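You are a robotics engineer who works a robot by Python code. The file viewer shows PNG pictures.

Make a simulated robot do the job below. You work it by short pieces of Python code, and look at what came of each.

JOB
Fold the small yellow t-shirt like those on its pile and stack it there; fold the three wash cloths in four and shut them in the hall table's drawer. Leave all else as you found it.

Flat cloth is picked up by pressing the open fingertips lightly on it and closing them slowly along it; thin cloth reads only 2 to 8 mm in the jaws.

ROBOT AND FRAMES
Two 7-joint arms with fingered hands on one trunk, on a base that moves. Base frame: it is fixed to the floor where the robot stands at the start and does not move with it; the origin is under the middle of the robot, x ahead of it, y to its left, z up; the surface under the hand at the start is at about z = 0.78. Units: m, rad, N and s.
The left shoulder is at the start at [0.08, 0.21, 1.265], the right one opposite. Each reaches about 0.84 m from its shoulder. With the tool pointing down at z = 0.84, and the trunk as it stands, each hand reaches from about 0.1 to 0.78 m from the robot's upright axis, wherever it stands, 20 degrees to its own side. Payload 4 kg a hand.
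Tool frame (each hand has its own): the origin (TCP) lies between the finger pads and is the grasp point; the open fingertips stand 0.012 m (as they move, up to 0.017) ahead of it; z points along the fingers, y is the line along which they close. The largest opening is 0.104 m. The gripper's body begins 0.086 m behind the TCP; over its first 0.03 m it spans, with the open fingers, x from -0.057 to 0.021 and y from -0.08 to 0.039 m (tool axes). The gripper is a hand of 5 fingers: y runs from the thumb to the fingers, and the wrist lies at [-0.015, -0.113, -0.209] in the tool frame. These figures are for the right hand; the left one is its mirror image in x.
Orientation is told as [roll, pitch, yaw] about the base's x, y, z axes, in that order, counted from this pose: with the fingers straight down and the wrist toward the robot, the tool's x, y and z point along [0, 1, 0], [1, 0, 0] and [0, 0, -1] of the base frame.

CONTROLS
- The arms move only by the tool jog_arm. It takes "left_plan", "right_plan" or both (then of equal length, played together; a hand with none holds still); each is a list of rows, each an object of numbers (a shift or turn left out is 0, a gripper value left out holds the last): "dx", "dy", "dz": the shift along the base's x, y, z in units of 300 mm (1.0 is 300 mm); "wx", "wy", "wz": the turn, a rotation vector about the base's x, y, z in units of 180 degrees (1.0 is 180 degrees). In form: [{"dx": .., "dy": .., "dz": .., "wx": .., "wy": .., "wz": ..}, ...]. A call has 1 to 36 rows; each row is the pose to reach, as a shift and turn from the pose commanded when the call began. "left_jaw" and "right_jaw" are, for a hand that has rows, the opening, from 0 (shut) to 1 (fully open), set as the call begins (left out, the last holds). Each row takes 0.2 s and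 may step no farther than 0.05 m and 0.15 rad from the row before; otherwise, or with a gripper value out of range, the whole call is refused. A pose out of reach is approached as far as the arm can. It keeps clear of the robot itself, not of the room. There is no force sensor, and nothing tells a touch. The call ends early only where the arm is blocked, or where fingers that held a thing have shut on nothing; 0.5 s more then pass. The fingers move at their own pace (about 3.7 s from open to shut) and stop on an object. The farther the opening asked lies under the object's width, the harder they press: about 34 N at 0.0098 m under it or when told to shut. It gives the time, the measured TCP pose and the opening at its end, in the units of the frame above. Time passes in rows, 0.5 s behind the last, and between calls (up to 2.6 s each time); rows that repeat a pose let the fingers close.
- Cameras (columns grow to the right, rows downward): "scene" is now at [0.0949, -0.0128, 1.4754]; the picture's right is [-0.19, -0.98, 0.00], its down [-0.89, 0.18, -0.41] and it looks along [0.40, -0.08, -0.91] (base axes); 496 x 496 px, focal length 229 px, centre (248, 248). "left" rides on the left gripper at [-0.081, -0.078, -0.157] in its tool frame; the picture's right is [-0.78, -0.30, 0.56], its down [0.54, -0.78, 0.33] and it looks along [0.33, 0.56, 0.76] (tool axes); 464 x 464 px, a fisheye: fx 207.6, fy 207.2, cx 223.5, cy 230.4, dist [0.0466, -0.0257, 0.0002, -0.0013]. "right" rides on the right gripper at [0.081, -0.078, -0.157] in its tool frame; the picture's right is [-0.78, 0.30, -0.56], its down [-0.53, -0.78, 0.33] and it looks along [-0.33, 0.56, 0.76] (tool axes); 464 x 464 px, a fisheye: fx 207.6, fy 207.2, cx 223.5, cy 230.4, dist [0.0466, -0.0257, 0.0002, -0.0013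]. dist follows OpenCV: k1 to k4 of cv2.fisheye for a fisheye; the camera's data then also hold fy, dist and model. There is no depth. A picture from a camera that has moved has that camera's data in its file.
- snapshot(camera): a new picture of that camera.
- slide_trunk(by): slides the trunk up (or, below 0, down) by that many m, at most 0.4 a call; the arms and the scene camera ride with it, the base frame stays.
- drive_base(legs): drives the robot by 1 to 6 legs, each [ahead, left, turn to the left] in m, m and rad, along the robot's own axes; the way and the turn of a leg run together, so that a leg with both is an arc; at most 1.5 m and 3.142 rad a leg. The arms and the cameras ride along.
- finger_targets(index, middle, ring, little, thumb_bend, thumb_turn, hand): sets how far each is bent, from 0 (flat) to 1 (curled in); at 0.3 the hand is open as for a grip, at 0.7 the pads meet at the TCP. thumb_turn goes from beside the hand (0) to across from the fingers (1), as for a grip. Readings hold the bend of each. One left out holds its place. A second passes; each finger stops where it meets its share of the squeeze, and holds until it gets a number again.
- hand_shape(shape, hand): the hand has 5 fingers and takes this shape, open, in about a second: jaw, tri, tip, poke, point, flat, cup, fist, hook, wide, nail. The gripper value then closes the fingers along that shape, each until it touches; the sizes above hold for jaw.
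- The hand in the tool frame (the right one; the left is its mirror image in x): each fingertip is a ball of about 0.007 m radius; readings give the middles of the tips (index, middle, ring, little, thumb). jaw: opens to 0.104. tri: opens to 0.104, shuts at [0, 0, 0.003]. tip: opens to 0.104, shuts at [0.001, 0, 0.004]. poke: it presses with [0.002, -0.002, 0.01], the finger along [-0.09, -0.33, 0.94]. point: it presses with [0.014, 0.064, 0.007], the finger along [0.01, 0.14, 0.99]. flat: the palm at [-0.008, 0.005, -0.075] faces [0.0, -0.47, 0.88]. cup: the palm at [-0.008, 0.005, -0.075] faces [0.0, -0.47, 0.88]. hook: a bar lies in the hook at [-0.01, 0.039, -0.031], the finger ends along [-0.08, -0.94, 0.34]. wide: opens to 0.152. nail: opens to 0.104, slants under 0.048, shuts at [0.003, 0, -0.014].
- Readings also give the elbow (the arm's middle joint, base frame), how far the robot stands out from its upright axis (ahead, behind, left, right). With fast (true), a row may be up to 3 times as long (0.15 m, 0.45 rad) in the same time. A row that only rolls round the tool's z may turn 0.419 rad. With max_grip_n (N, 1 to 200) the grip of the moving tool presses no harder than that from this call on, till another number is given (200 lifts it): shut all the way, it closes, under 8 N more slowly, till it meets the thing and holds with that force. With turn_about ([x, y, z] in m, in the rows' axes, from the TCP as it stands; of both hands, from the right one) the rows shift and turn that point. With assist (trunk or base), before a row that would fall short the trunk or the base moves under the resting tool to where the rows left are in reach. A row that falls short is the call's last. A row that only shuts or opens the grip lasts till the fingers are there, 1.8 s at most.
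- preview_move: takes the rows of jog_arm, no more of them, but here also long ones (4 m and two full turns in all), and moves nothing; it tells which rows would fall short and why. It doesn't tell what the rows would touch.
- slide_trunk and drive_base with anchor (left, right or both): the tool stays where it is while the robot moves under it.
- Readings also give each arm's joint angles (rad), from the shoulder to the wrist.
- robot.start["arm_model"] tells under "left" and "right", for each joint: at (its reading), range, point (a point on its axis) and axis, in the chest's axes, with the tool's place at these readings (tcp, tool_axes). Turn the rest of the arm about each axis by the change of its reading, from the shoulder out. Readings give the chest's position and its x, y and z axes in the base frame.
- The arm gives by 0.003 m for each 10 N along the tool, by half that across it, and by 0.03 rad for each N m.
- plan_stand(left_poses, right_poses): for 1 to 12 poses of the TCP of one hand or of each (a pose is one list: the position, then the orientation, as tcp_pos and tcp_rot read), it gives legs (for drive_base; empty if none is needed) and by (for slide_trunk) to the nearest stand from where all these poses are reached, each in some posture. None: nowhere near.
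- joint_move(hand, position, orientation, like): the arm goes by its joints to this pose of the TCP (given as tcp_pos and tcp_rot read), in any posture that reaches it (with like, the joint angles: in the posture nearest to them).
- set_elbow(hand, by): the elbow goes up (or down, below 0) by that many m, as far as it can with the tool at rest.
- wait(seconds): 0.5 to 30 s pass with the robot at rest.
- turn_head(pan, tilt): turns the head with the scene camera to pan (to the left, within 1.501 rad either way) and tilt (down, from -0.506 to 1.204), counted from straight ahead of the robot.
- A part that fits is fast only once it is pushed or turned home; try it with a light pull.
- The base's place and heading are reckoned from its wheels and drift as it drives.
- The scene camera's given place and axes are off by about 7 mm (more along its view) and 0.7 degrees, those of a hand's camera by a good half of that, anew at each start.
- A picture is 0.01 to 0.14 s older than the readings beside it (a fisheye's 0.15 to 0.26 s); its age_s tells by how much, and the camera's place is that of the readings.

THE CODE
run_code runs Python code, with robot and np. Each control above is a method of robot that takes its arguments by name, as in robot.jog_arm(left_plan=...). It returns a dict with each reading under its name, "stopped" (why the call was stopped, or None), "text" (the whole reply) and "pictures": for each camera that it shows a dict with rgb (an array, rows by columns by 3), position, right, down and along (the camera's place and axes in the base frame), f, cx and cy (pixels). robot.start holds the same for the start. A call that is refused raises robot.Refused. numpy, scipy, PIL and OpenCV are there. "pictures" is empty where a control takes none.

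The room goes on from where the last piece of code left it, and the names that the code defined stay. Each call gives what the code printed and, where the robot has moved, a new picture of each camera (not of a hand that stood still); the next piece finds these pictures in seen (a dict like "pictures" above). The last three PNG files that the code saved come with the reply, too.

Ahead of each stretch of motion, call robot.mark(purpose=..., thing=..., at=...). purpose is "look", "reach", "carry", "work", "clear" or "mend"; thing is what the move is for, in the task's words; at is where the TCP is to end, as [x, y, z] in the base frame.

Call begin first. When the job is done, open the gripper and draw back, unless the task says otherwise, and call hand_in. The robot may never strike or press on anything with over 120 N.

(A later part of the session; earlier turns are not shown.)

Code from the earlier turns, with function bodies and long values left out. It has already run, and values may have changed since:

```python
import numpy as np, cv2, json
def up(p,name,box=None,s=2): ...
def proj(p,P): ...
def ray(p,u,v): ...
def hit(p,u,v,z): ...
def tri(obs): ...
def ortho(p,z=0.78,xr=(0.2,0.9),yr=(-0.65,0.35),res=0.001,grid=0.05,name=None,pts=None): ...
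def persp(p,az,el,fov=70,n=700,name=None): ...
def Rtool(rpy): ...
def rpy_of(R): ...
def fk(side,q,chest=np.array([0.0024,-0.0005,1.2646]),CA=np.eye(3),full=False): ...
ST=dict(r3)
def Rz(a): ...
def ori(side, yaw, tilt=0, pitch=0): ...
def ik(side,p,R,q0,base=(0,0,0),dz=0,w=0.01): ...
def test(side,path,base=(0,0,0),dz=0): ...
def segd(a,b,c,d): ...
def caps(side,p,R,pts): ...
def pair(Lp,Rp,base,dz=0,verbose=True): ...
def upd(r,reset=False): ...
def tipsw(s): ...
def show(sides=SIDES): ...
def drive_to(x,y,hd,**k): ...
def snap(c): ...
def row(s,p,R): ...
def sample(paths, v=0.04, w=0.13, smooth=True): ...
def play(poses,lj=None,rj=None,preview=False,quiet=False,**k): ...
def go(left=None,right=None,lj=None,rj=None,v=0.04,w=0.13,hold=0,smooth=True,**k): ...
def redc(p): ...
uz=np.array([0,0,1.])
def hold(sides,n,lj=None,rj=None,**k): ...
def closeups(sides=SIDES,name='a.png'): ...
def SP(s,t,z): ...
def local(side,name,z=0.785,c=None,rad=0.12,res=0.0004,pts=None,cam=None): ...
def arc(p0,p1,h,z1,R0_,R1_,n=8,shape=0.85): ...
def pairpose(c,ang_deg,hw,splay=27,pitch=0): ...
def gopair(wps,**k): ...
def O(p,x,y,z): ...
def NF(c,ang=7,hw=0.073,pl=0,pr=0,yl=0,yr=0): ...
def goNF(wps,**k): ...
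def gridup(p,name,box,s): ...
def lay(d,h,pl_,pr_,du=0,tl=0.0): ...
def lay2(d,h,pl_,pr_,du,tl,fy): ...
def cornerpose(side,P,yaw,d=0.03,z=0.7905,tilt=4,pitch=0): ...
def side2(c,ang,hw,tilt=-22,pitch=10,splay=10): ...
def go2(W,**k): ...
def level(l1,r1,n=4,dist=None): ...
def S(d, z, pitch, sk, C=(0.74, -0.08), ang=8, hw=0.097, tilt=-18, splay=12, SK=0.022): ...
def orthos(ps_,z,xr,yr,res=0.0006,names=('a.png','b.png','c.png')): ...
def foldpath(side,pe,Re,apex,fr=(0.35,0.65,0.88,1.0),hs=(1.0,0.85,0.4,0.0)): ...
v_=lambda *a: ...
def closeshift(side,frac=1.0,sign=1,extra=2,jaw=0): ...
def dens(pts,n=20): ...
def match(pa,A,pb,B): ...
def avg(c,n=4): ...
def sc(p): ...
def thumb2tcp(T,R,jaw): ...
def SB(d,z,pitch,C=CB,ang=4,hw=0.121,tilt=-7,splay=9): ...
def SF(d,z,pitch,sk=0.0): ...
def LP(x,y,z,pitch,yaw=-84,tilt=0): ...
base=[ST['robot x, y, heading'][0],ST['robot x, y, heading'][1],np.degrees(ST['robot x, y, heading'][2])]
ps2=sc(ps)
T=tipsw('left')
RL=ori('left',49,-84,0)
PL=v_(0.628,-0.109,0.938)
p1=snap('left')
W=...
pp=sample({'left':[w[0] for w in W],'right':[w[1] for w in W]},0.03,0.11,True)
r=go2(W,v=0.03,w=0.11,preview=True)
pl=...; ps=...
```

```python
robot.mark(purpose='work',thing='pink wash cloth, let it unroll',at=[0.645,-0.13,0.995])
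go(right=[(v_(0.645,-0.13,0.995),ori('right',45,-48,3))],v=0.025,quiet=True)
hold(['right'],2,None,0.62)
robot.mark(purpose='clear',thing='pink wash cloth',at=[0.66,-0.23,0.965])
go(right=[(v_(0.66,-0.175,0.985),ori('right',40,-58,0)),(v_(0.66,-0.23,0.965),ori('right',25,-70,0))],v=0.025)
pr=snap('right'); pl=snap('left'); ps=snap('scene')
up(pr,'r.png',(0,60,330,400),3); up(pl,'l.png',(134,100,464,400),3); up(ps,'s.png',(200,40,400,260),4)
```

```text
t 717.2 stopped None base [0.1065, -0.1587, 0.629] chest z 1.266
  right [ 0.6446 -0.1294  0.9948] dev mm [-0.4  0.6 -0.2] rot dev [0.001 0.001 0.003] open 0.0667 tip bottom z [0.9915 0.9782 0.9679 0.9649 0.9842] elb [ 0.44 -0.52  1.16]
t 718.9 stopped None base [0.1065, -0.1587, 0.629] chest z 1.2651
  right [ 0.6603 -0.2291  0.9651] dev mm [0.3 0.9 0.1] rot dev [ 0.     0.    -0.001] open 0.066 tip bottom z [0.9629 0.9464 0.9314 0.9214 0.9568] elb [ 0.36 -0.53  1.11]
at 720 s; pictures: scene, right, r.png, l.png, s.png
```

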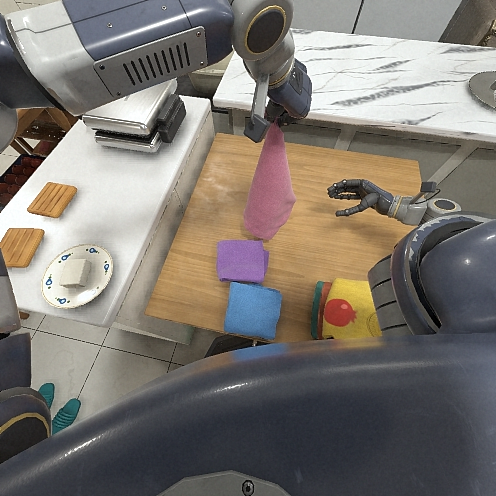

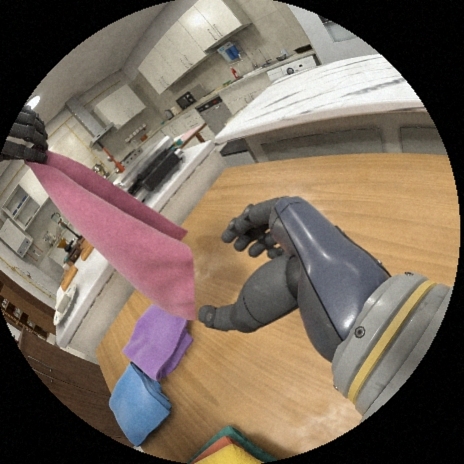

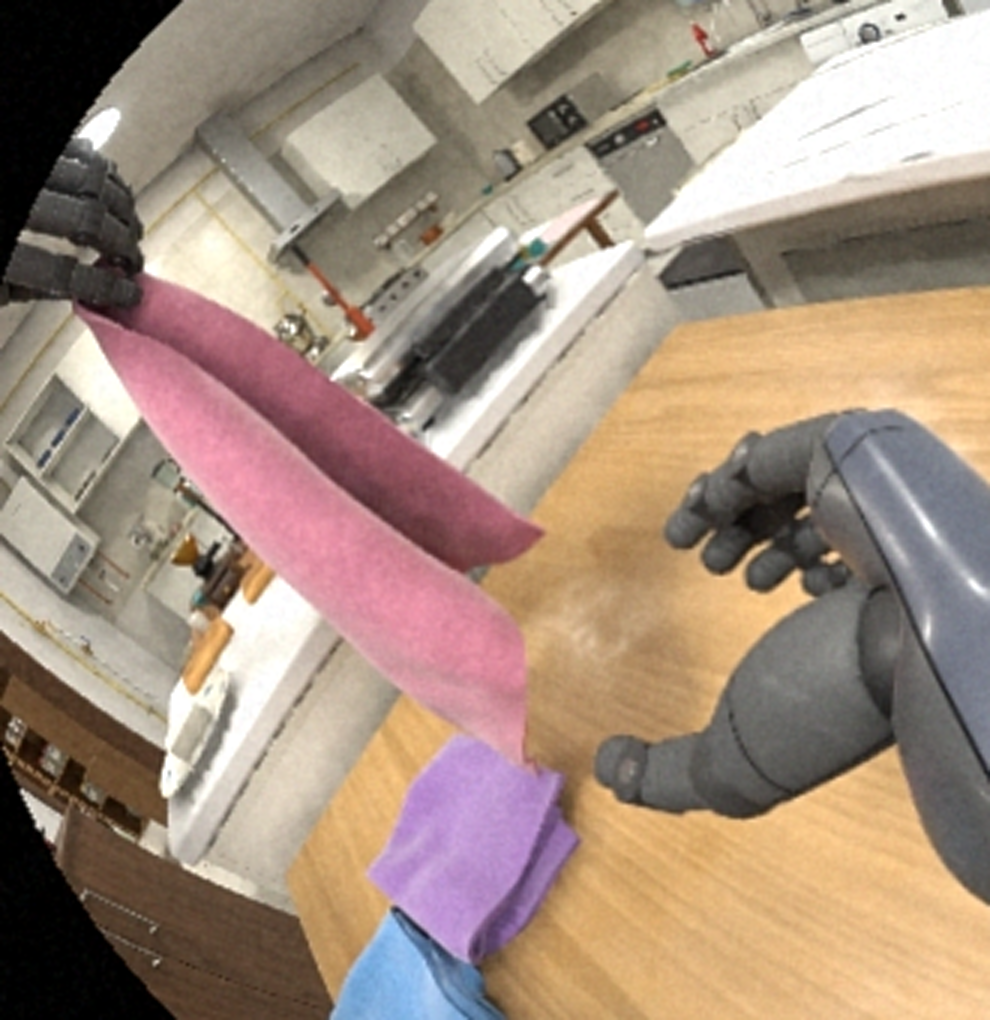

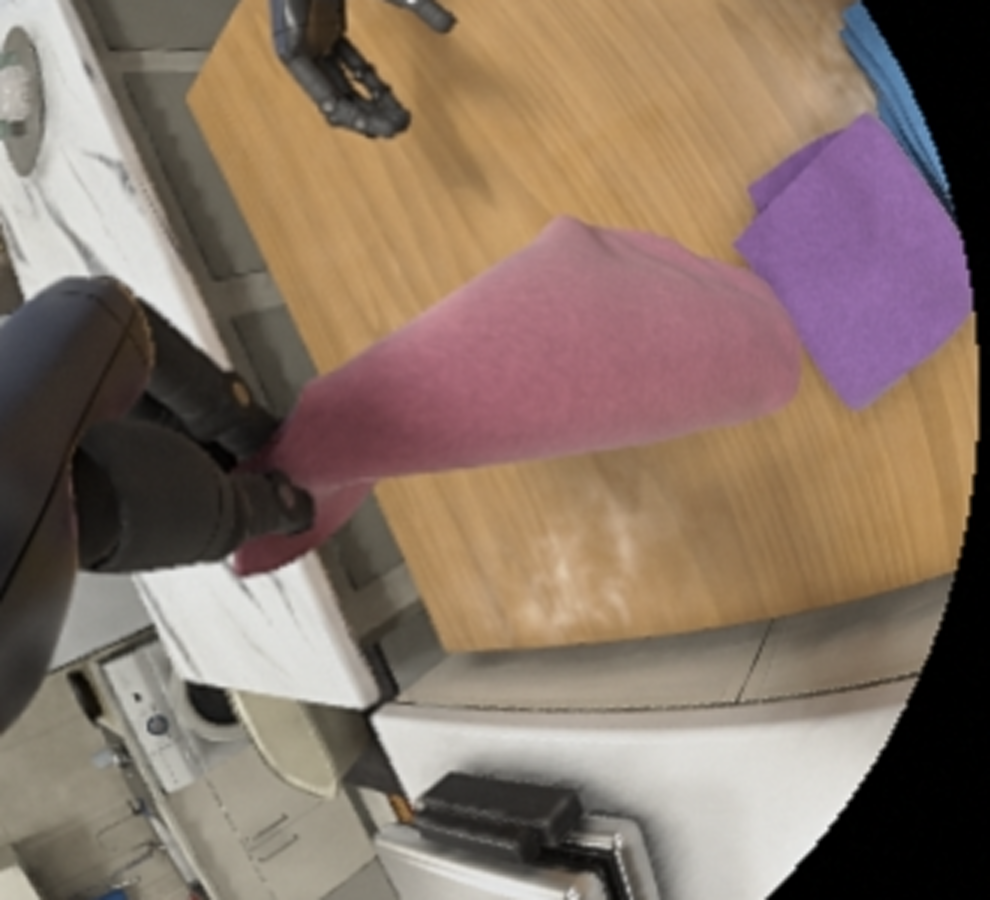

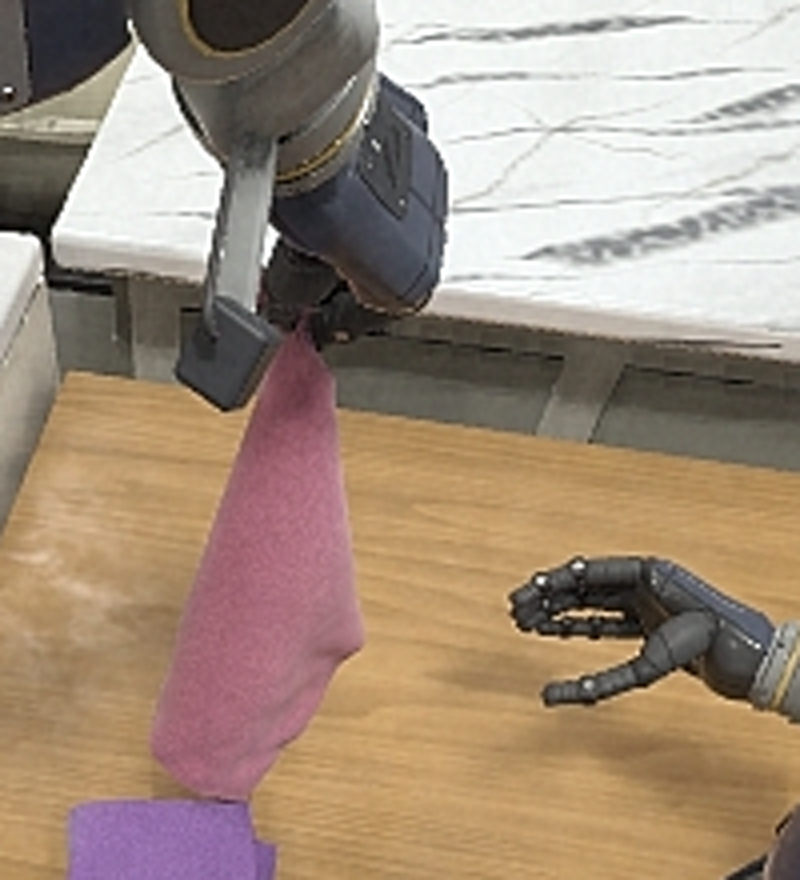

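```python
print(ST["left joints allow a turn about the tool's z of"],ST['left_joint angles'])
W=[((v_(0.60,-0.06,1.195),ori('left',-118,35,-14)),(v_(0.68,-0.215,0.965),ori('right',48,-70,0)))]
pair([w[0] for w in W],[w[1] for w in W],base)
r=go2(W,w=0.07,preview=True)
if 'every row' in r['text']:
    robot.mark(purpose='reach',thing='pink wash cloth, second corner',at=W[-1][1][0].tolist())
    go2(W,w=0.07)
    pr=snap('right'); pl=snap('left'); ps=snap('scene')
    up(pr,'r.png',(0,60,330,400),3); up(pl,'l.png',(134,100,464,400),3); up(ps,'s.png',(200,40,400,260),4)
```

```text
[0.698, -0.175] [-0.173, 1.934, -1.6, 1.232, 1.541, -1.103, -0.536]
  gap 0.247 | l e0.000 a0.00 ext0.49 q6 -1.28 elb[0.3  0.22 1.29] | r e0.000 a0.00 ext0.54 q6 -1.54 elb[ 0.48 -0.48  1.13]
12 rows: every row is in reach
left fingertips at the last pose, as now bent (base frame): [[0.595, -0.064, 1.185], [0.611, -0.065, 1.198], [0.619, -0.07, 1.211], [0.622, -0.077, 1.229], [0.602, -0.057, 1.192]]
right fingertips at the last pose, as now bent (base frame): [[0.702, -0.181, 0.97], [0.706, -0.185, 0.954], [0.714, -0.191, 0.939], [0.728, -0.2, 0.929], [0.651, -0.243, 0.964]]
t 725.5 stopped None base [0.1065, -0.1587, 0.629] chest z 1.2657
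  left [ 0.5998 -0.0589  1.195 ] dev mm [-0.2  1.1  0. ] rot dev [-0.004  0.004  0.002] open 0.0 tip bottom z [1.1784 1.1908 1.203  1.2221 1.185 ] elb [0.29 0.23 1.3 ]
  right [ 0.6806 -0.2148  0.965 ] dev mm [0.6 0.2 0. ] rot dev [ 0.002 -0.    -0.002] open 0.066 tip bottom z [0.9629 0.9464 0.9313 0.9214 0.9566] elb [ 0.47 -0.48  1.11]
at 726 s; pictures: scene, right, left, r.png, l.png, s.png
```

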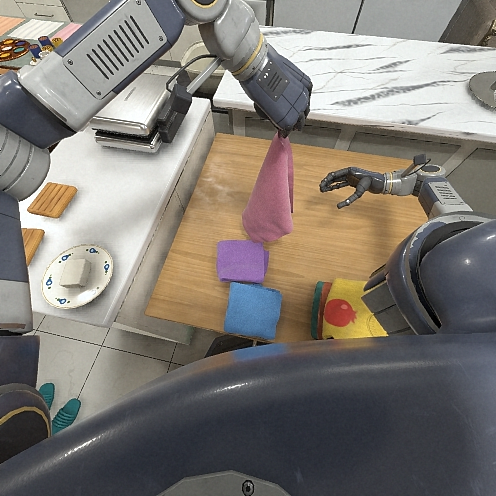

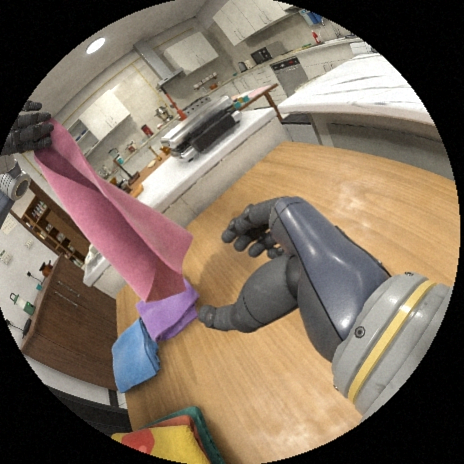

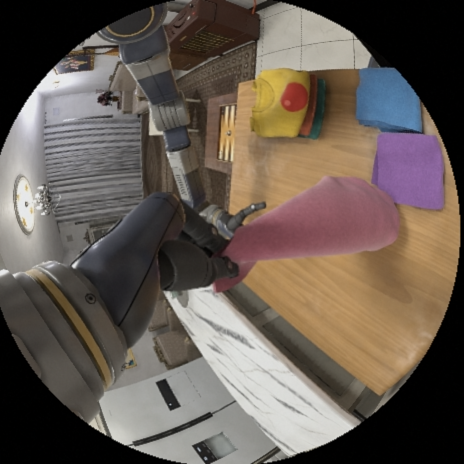

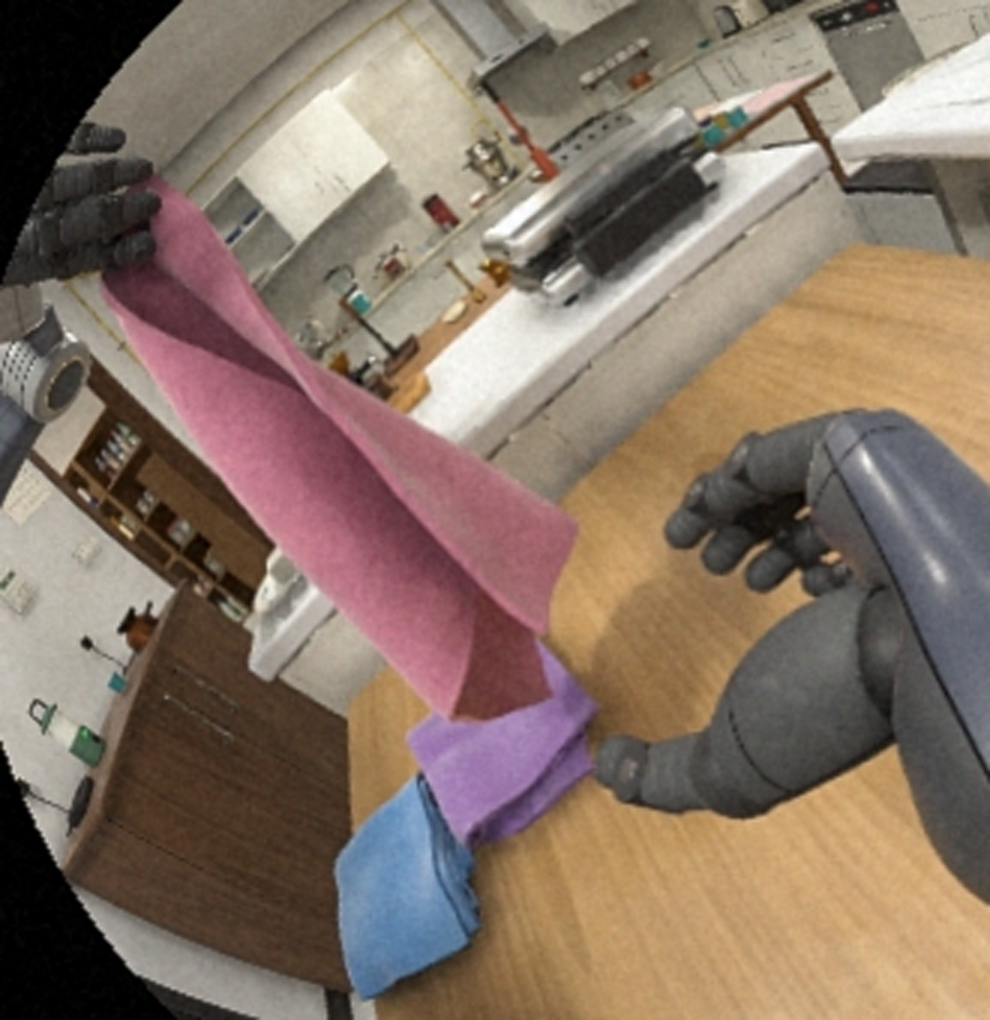

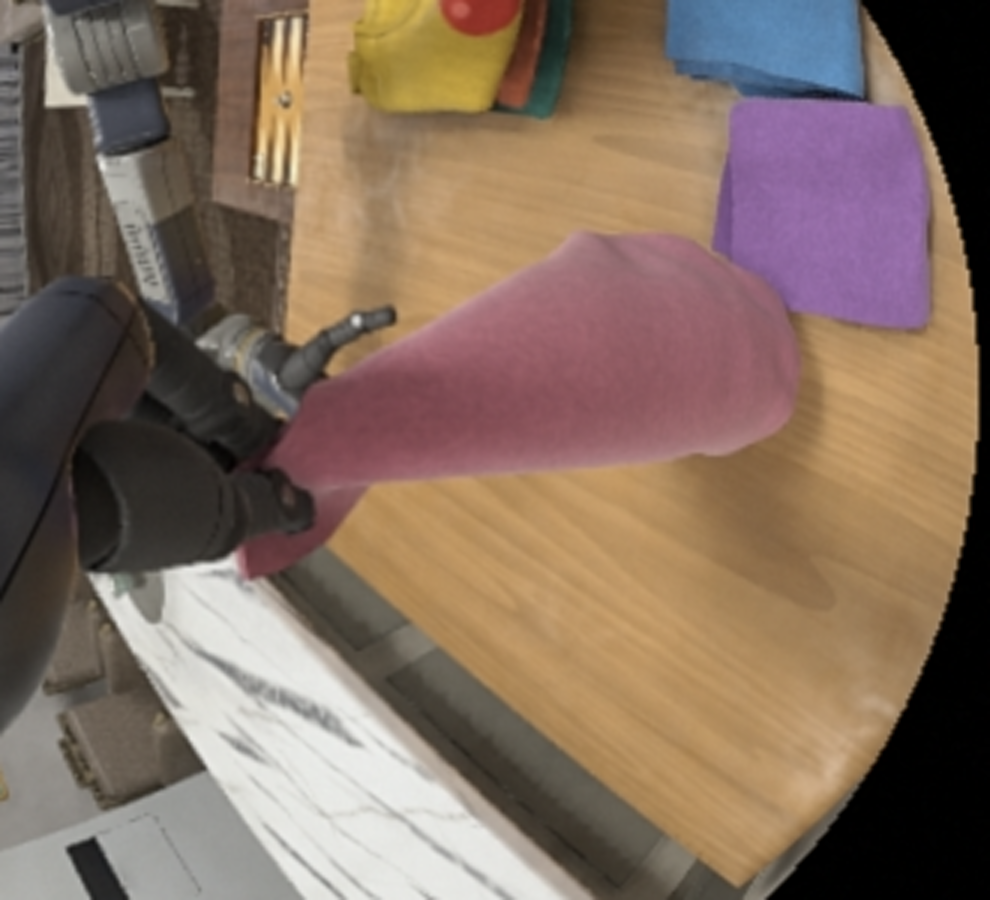

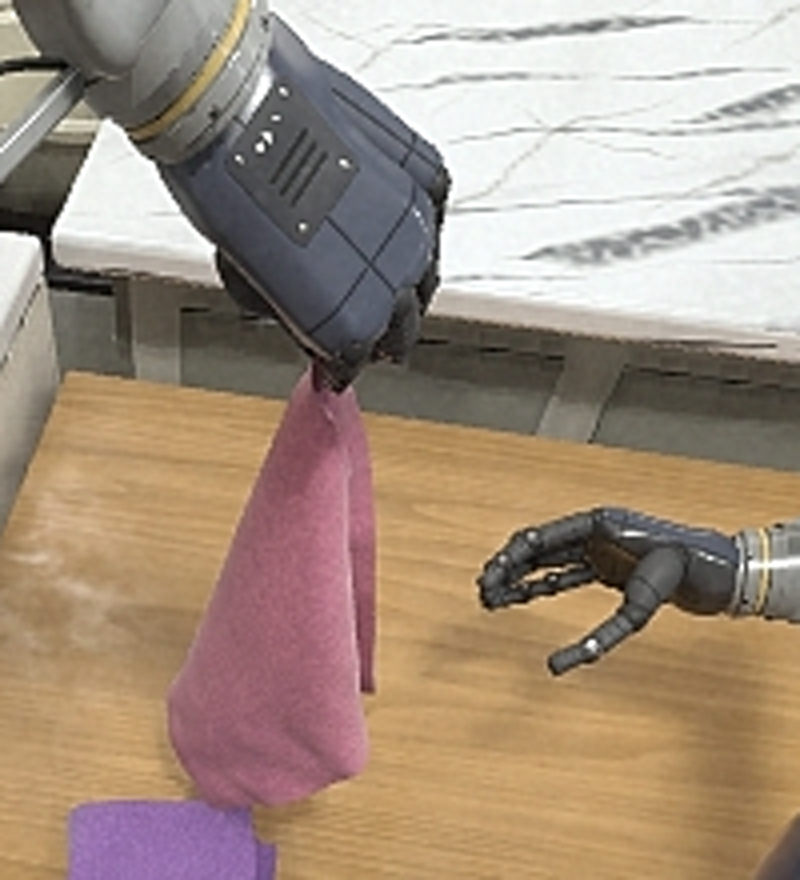

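```python
pr=snap('right'); ps=snap('scene'); ps2=sc(ps)
gridup(pr,'r.png',(90,180,210,310),8); gridup(ps,'s.png',(255,130,305,250),8)
```

```text
at 729 s; pictures: r.png, s.png
```

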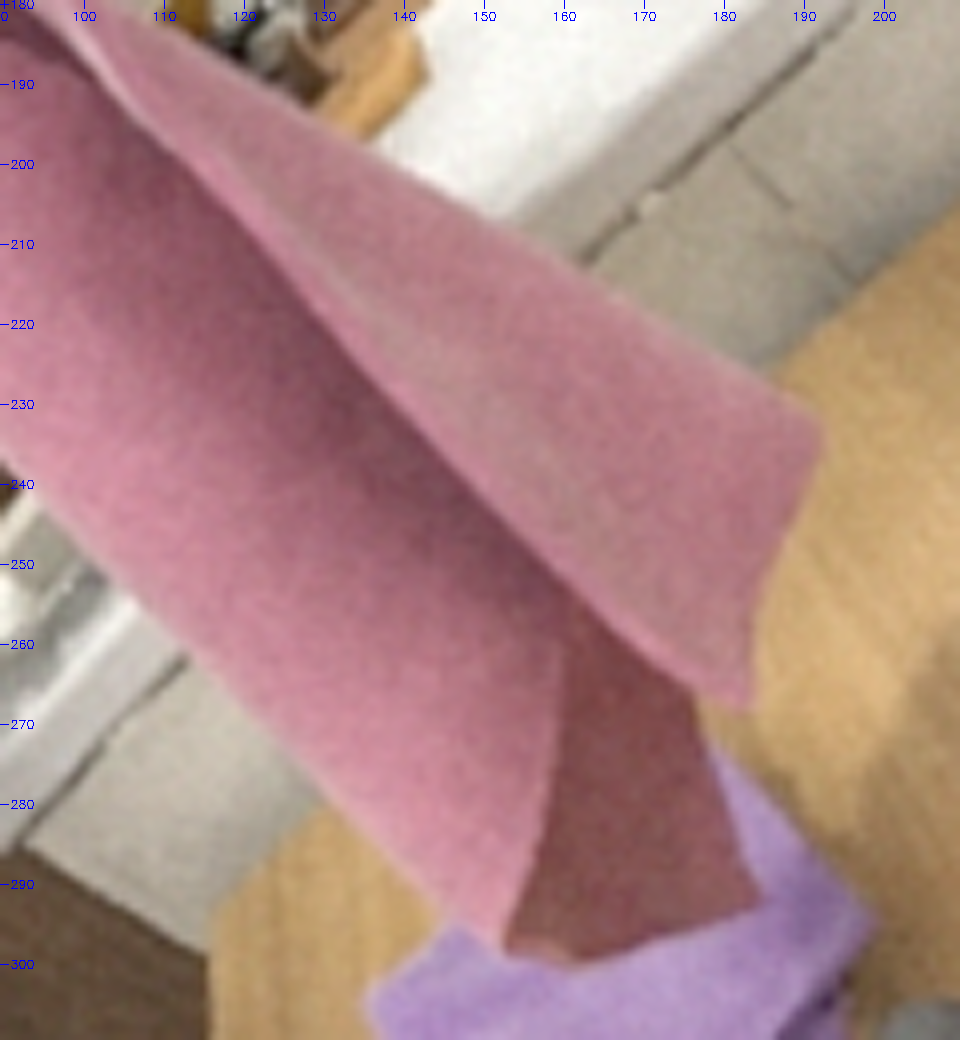

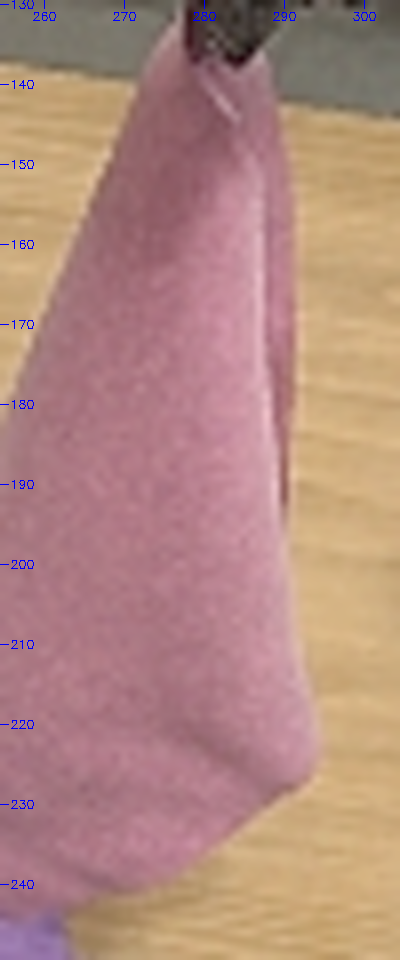

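```python
print('C',tri([(pr,181.5,271.5),(ps2,293.5,213)]))
print('A roll nose',tri([(pr,152,298),(ps2,291,233)]))
pl=snap('left')
print('far roll',[ (np.array(pr['position'])+d*ray(pr,192,234)).round(3) for d in (0.3,0.32,0.34)])
print(pr['position'])
def HP(c,phi,hw,pl_,pr_,yl=-160,tl=42,sp=8):
    v=Rz(phi)@np.array([0,1.,0]); c=np.array(c,float)
    return (c+hw*v,ori('left',phi+yl,tl,pl_)),(c-hw*v,ori('right',phi+sp,-7,pr_))
def chk(W,b,dz=0,ql=None,qr=None):
    q={'left':np.array(ST['left_joint angles']) if ql is None else ql,'right':np.array([0.5,1.2,-1.2,1.2,0.8,-1.0,0.5]) if qr is None else qr}
    for l,r in W:
        s=''
        for sd,(p,R) in (('left',l),('right',r)):
            q[sd],e,a,pts=ik(sd,np.array(p),R,q[sd],b,dz); s+=' %s e%.3f a%.2f ext%.3f q%s elb%s'%(sd[0],e,a,np.linalg.norm(pts[5]-pts[1]),q[sd][4:].round(1),pts[3].round(2))
        print(s)
for phi,C,b in ((40,(0.63,-0.235),base),(25,(0.61,-0.23),[0.105,-0.18,20]),(10,(0.585,-0.21),[0.10,-0.2,8])):
    u=Rz(phi)@np.array([1.,0,0]); c0=np.array([*C,0])
    print(phi,C,b)
    W=[HP(c0+1.07*uz,phi,0.12,0,0),HP(c0+0.10*u+0.99*uz,phi,0.12,0,-5),HP(c0+0.17*u+0.925*uz,phi,0.12,-15,5),HP(c0+0.10*u+0.875*uz,phi,0.12,-15,12),HP(c0+0.045*u+0.813*uz,phi,0.12,-15,15)]
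    chk(W,b)
```

```text
C (array([ 0.6103081 , -0.12569579,  0.92140548]), [0.001, 0.001])
A roll nose (array([ 0.54464786, -0.13335953,  0.9191314 ]), [0.0036, 0.0036])
far roll [array([ 0.656, -0.101,  0.945]), array([ 0.652, -0.084,  0.935]), array([ 0.648, -0.067,  0.925])]
[ 0.7171 -0.3539  1.094 ]
40 (0.63, -0.235) [0.1065, -0.1587, np.float64(36.153636872754944)]
 l e0.000 a0.00 ext0.455 q[ 1.9 -1.  -1.8] elb[0.28 0.22 1.19] r e0.000 a0.00 ext0.400 q[ 1.4 -1.7 -0.5] elb[ 0.42 -0.5   1.1 ]
 l e0.000 a0.00 ext0.541 q[ 2.  -1.1 -2.3] elb[0.29 0.19 1.16] r e0.000 a0.00 ext0.469 q[ 1.2 -1.4 -0.5] elb[ 0.48 -0.45  1.11]
 l e0.000 a0.00 ext0.565 q[ 1.9 -0.9 -2.3] elb[0.3  0.17 1.15] r e0.000 a0.00 ext0.510 q[ 1.3 -1.1 -0.7] elb[ 0.49 -0.42  1.08]
 l e0.000 a0.00 ext0.530 q[ 1.8 -0.7 -2.2] elb[0.27 0.18 1.12] r e0.000 a0.00 ext0.481 q[ 1.3 -1.1 -0.9] elb[ 0.41 -0.42  1.03]
 l e0.000 a0.00 ext0.523 q[ 1.7 -0.6 -2.1] elb[0.26 0.17 1.09] r e0.000 a0.00 ext0.490 q[ 1.3 -1.1 -1.2] elb[ 0.36 -0.41  1.  ]
25 (0.61, -0.23) [0.105, -0.18, 20]
 l e0.000 a0.00 ext0.443 q[ 2.  -1.3 -2. ] elb[0.32 0.23 1.17] r e0.000 a0.00 ext0.348 q[ 1.3 -1.5  0. ] elb[ 0.38 -0.58  1.12]
 l e0.000 a0.00 ext0.546 q[ 2.  -1.4 -2.5] elb[0.35 0.18 1.16] r e0.000 a0.00 ext0.450 q[ 1.2 -1.3 -0.1] elb[ 0.44 -0.53  1.12]
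 l e0.000 a0.00 ext0.569 q[ 2.  -1.2 -2.6] elb[0.36 0.16 1.15] r e0.000 a0.00 ext0.498 q[ 1.2 -0.9 -0.3] elb[ 0.45 -0.49  1.09]
 l e0.000 a0.00 ext0.525 q[ 1.8 -1.  -2.4] elb[0.32 0.19 1.11] r e0.000 a0.00 ext0.450 q[ 1.1 -0.8 -0.4] elb[ 0.36 -0.51  1.03]
 l e0.000 a0.00 ext0.509 q[ 1.8 -0.8 -2.4] elb[0.29 0.19 1.07] r e0.000 a0.00 ext0.446 q[ 1.1 -0.8 -0.7] elb[ 0.29 -0.48  1.  ]
10 (0.585, -0.21) [0.1, -0.2, 8]
 l e0.000 a0.00 ext0.455 q[ 2.1 -1.6 -2.3] elb[0.35 0.22 1.16] r e0.000 a0.00 ext0.305 q[ 1.  -1.4  0.6] elb[ 0.36 -0.62  1.14]
 l e0.000 a0.00 ext0.564 q[ 2.1 -1.7 -2.7] elb[0.4  0.15 1.17] r e0.000 a0.00 ext0.426 q[ 1.  -1.2  0.4] elb[ 0.41 -0.57  1.13]
 l e0.000 a0.00 ext0.586 q[ 2.  -1.4 -2.9] elb[0.41 0.12 1.16] r e0.000 a0.00 ext0.477 q[ 0.9 -0.8  0.3] elb[ 0.41 -0.55  1.1 ]
 l e0.000 a0.00 ext0.537 q[ 1.9 -1.2 -2.7] elb[0.36 0.17 1.11] r e0.000 a0.00 ext0.420 q[ 0.6 -0.7  0.3] elb[ 0.32 -0.56  1.04]
 l e0.000 a0.00 ext0.516 q[ 1.8 -1.1 -2.8] elb[0.32 0.18 1.07] r e0.000 a0.00 ext0.412 q[ 0.4 -0.5  0.3] elb[ 0.24 -0.55  1.01]
at 730 s; pictures: none, as the robot has not moved
```

```python
W=[((v_(0.615,-0.07,1.20),ori('left',-78,35,-14)),(v_(0.665,-0.215,0.955),ori('right',-2,-72,0)))]
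r=go2(W,w=0.06,preview=True)
if 'every row' in r['text']:
    robot.mark(purpose='reach',thing='pink wash cloth, second corner',at=W[-1][1][0].tolist())
    go2(W,w=0.06,rj=0.55)
    pr=snap('right'); ps=snap('scene'); pl=snap('left')
    gridup(pr,'r.png',(90,190,250,340),6); gridup(ps,'s.png',(255,130,345,250),8); up(pl,'l.png',(134,100,464,400),3)
```

```text
15 rows: every row is in reach
left fingertips at the last pose, as now bent (base frame): [[0.614, -0.076, 1.19], [0.627, -0.066, 1.203], [0.636, -0.065, 1.216], [0.643, -0.068, 1.234], [0.615, -0.066, 1.197]]
right fingertips at the last pose, as now bent (base frame): [[0.704, -0.21, 0.96], [0.704, -0.215, 0.944], [0.705, -0.224, 0.929], [0.706, -0.24, 0.918], [0.624, -0.21, 0.954]]
t 734.9 stopped None base [0.1065, -0.1587, 0.629] chest z 1.2653
  left [ 0.6143 -0.0695  1.2008] dev mm [-0.7  0.5  0.8] rot dev [-0.001 -0.004  0.001] open 0.0 tip bottom z [1.1841 1.1964 1.2089 1.228  1.1913] elb [0.3  0.2  1.37]
  right [ 0.6647 -0.2138  0.9551] dev mm [-0.3  1.2  0.1] rot dev [-0.004  0.002  0.002] open 0.0566 tip bottom z [0.9522 0.9368 0.9216 0.9114 0.9475] elb [ 0.28 -0.28  0.96]
at 736 s; pictures: scene, right, left, r.png, s.png, l.png
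```

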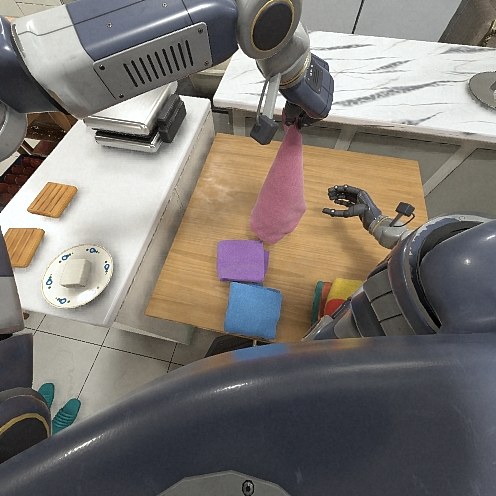

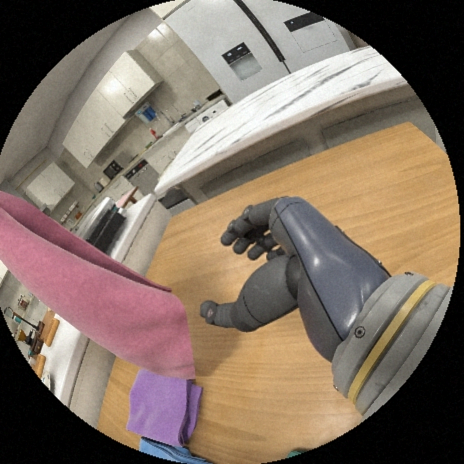

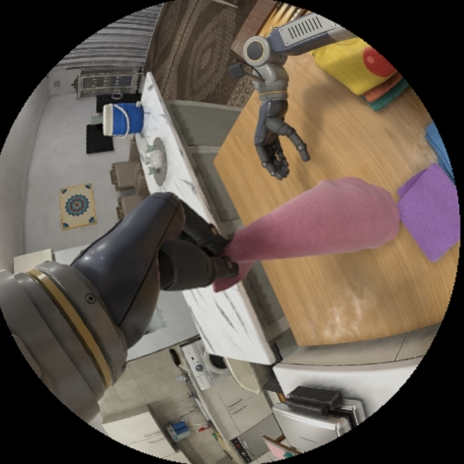

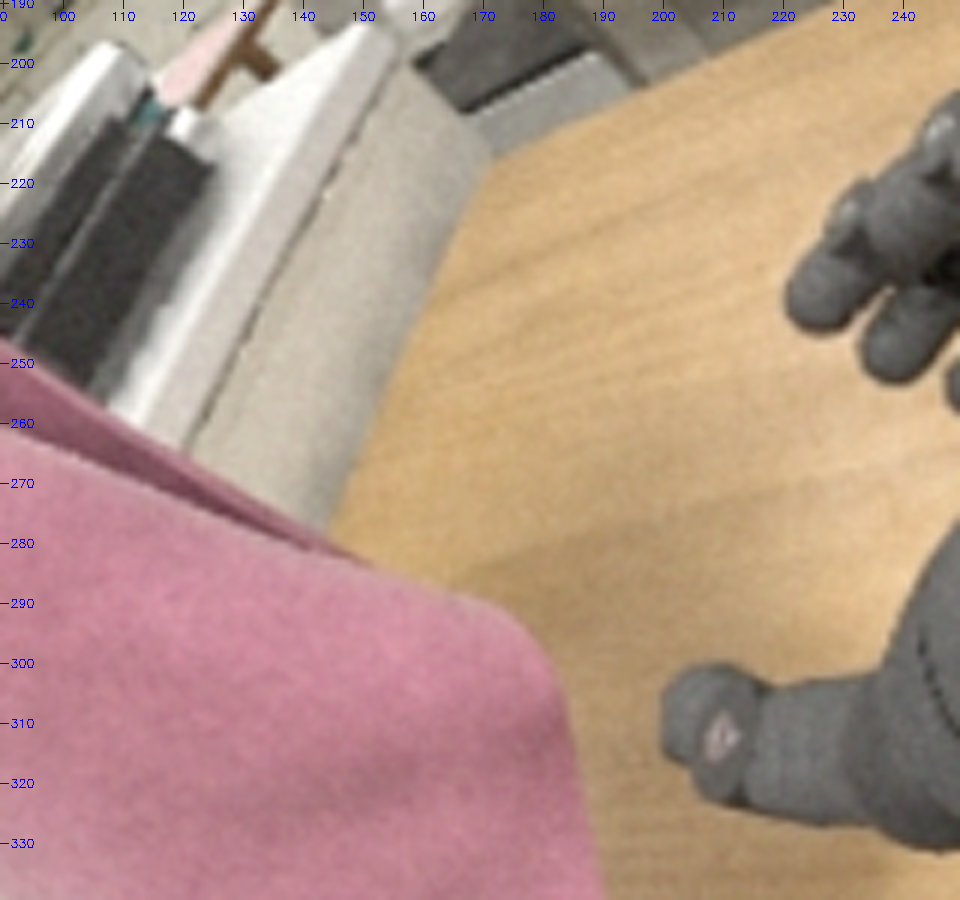

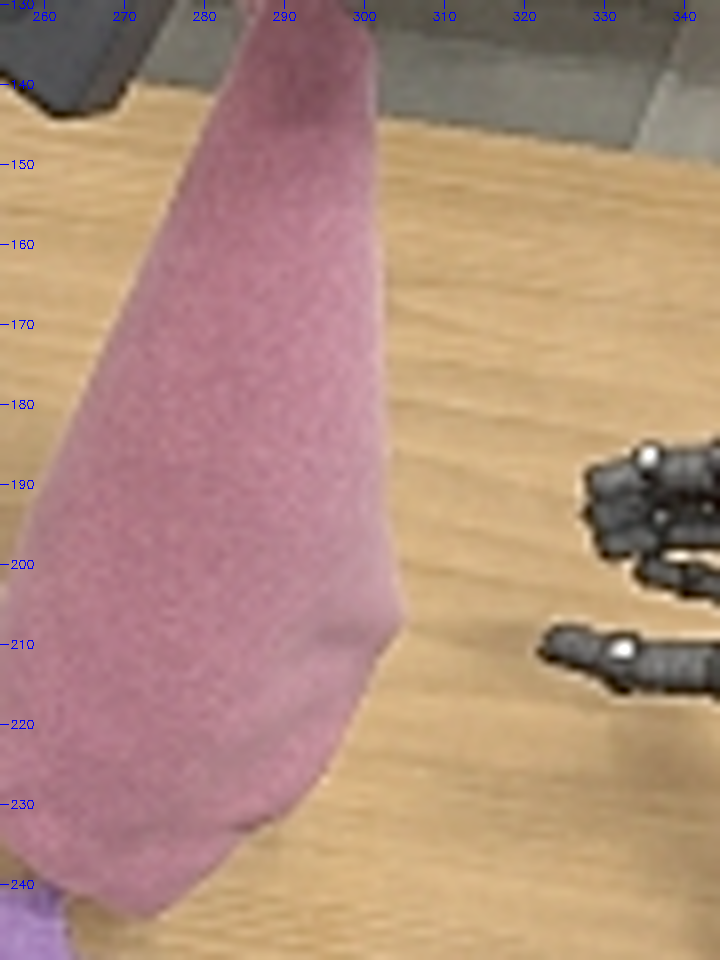

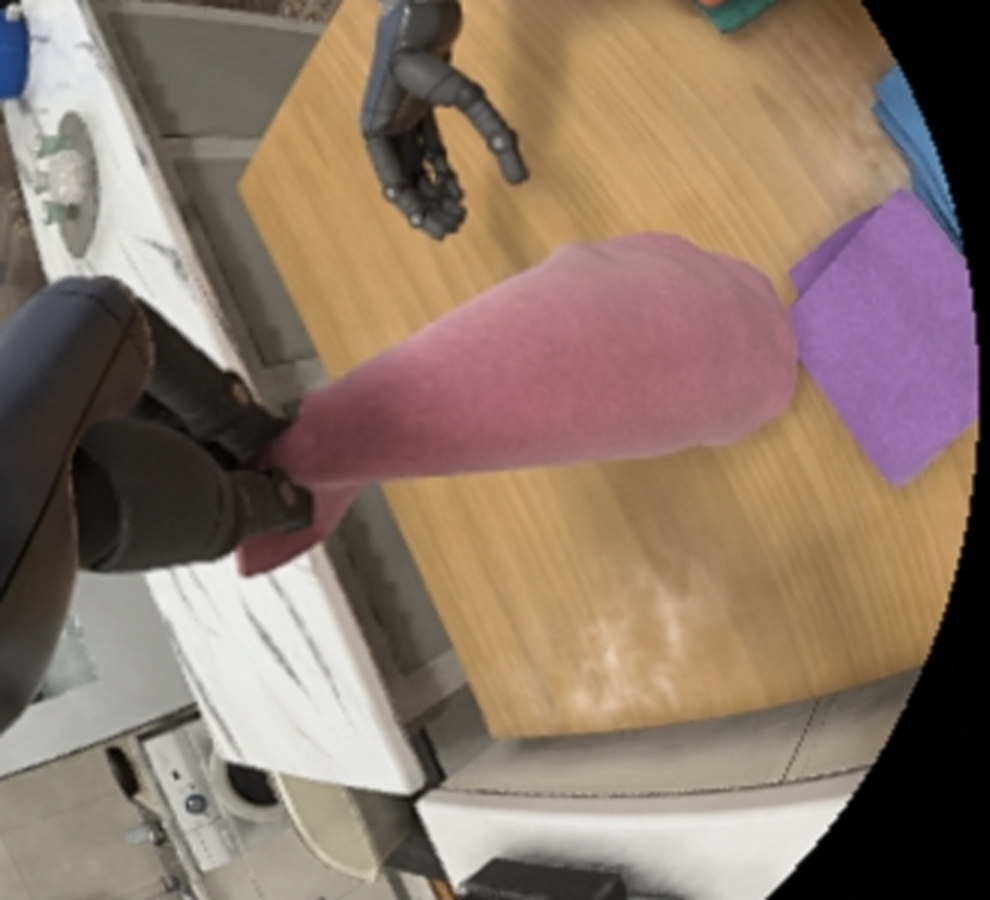

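```python
RR=ori('right',20,-72,0)
W=[(thumb2tcp((0.66,-0.185,0.95),RR,0.55),ori('right',14,-72,0)),(thumb2tcp((0.660,-0.150,0.949),RR,0.55),RR)]
robot.mark(purpose='reach',thing='pink wash cloth, second corner',at=W[-1][0].tolist())
go(right=W,v=0.02,w=0.08)
pr=snap('right'); ps=snap('scene'); pl=snap('left')
gridup(pr,'r.png',(110,200,270,350),6); gridup(ps,'s.png',(275,150,345,240),10); gridup(pl,'l.png',(260,140,360,230),9)
```

```text
t 737.3 stopped None base [0.1065, -0.1587, 0.629] chest z 1.2656
  right [ 0.6949 -0.1378  0.9497] dev mm [-0.1  1.5  0.1] rot dev [-0.003  0.002  0.002] open 0.0566 tip bottom z [0.9468 0.9313 0.9162 0.9059 0.9421] elb [ 0.36 -0.34  0.98]
at 738 s; pictures: scene, right, r.png, s.png, l.png
```

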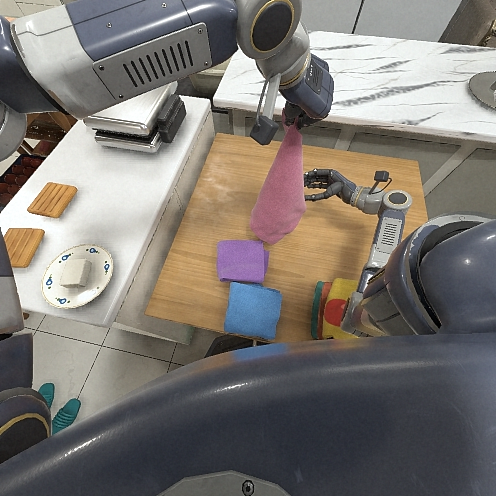

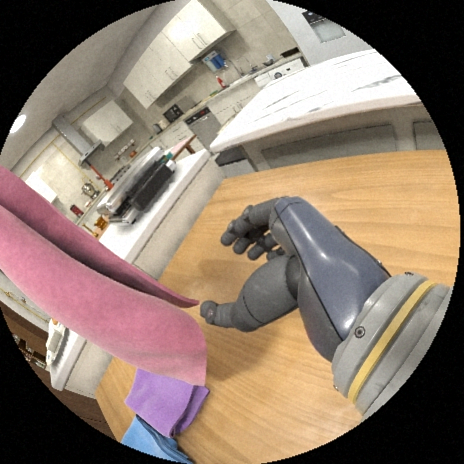

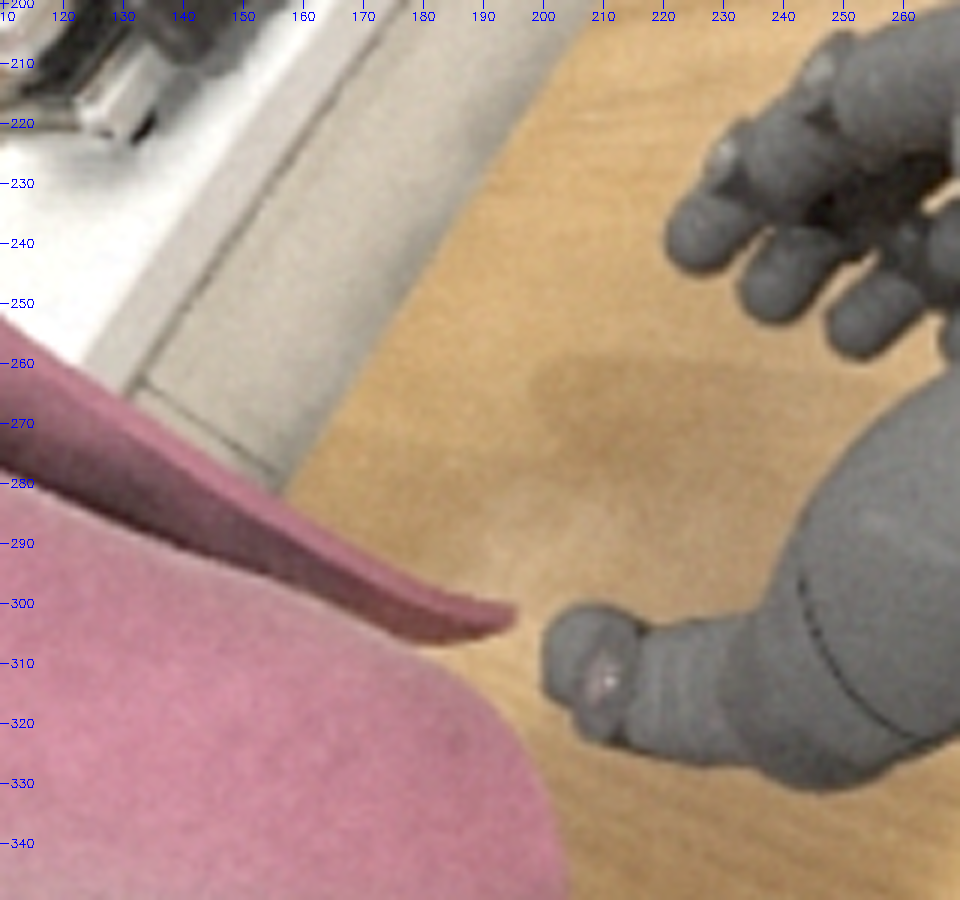

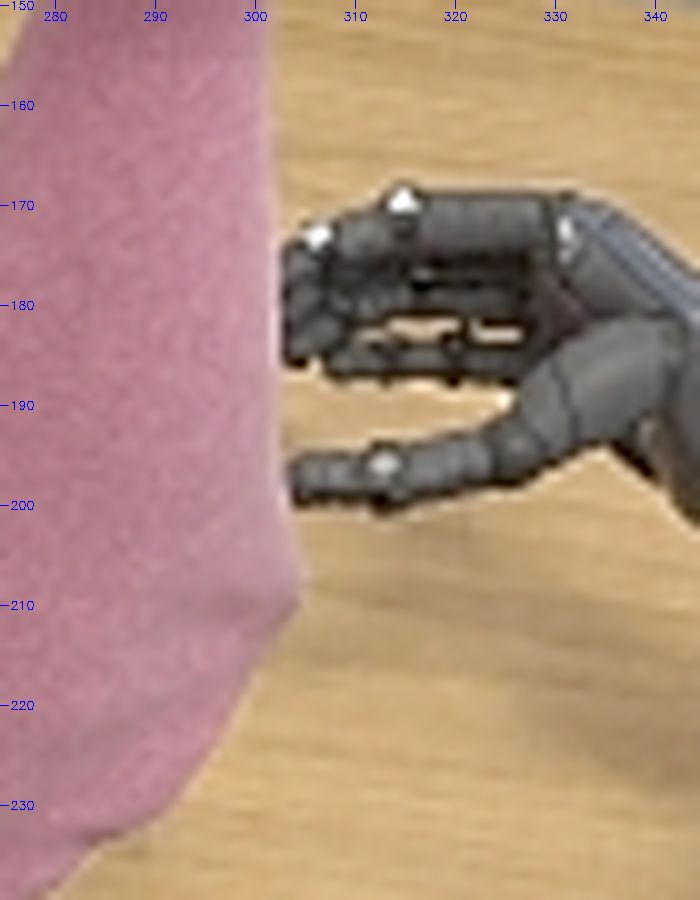

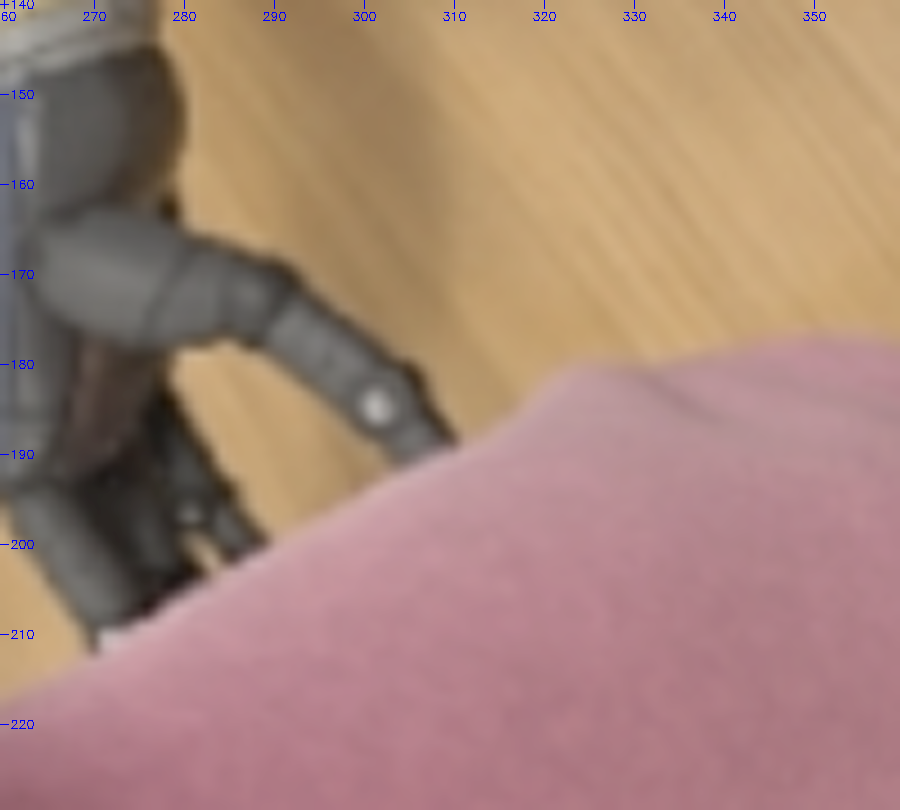

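```python
pr=snap('right'); gridup(pr,'r.png',(110,240,240,350),7)
for z in (0.92,0.927,0.934): print(z,hit(pr,195,302,z).round(3))
def aty(p,u,v,y):
    d=ray(p,u,v); o=np.array(p['position']); return o+d*(y-o[1])/d[1]
for px in ((183,301),(172,295),(160,287),(145,278)): print('edge',px,aty(pr,*px,-0.105).round(3))
for px in ((192,318),(180,309),(165,301),(150,296)): print('roll sil',px,aty(pr,*px,-0.13).round(3),aty(pr,*px,-0.11).round(3))
print(pr['position'],tipsw('right')[4])
```

```text
0.92 [ 0.653 -0.1    0.92 ]
0.927 [ 0.654 -0.108  0.927]
0.934 [ 0.654 -0.116  0.934]
edge (183, 301) [ 0.648 -0.105  0.939]
edge (172, 295) [ 0.647 -0.105  0.955]
edge (160, 287) [ 0.647 -0.105  0.971]
edge (145, 278) [ 0.647 -0.105  0.99 ]
roll sil (192, 318) [ 0.64  -0.13   0.938] [ 0.637 -0.11   0.919]
roll sil (180, 309) [ 0.642 -0.13   0.956] [ 0.639 -0.11   0.94 ]
roll sil (165, 301) [ 0.642 -0.13   0.974] [ 0.639 -0.11   0.961]
roll sil (150, 296) [ 0.639 -0.13   0.989] [ 0.636 -0.11   0.978]
[ 0.6644 -0.2818  1.0752] [ 0.66018633 -0.14828384  0.94912534]
at 739 s; pictures: r.png
```

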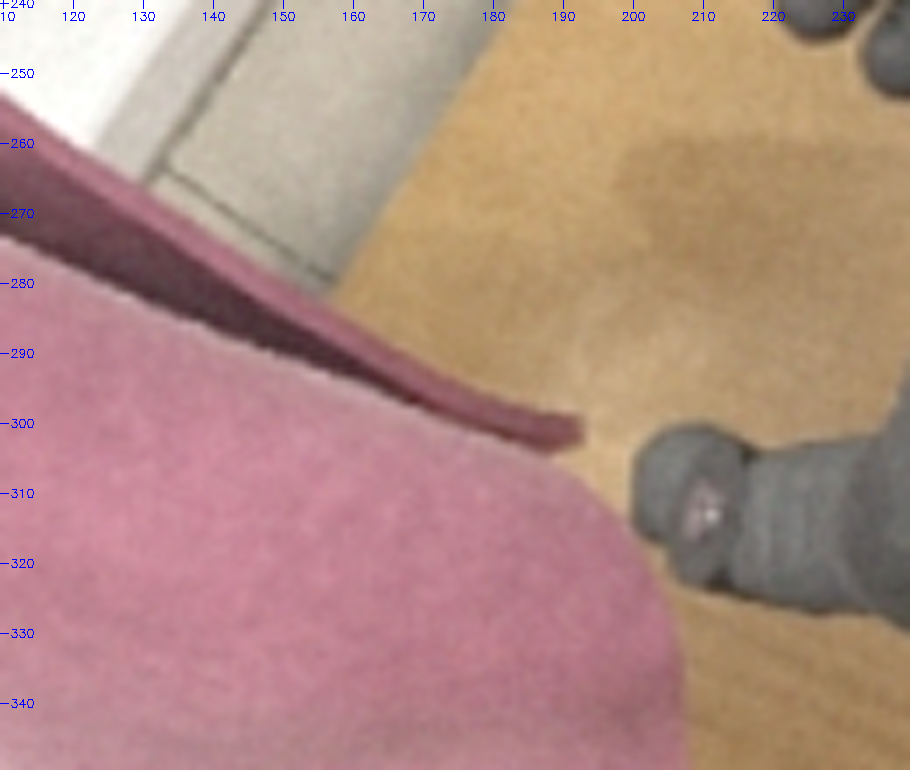

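```python
RR=ori('right',42,-72,0)
W=[(thumb2tcp((0.660,-0.132,0.950),RR,0.55),RR)]
go(right=W,v=0.01,w=0.08)
pr=snap('right'); gridup(pr,'r.png',(110,240,250,360),7)
p2=snap('right'); gridup(p2,'r2.png',(110,240,250,360),7)
print(pr['position'],tipsw('right')[4])
```

```text
t 740.6 stopped None base [0.1065, -0.1587, 0.629] chest z 1.2656
  right [ 0.6887 -0.108   0.9515] dev mm [0.2 0.9 0.9] rot dev [ 0.004  0.001 -0.004] open 0.0566 tip bottom z [0.9488 0.9333 0.9181 0.9078 0.9438] elb [ 0.44 -0.36  1.01]
[ 0.7136 -0.2538  1.0759] [ 0.66030635 -0.13055051  0.9507548 ]
at 741 s; pictures: scene, right, r.png, r2.png
```

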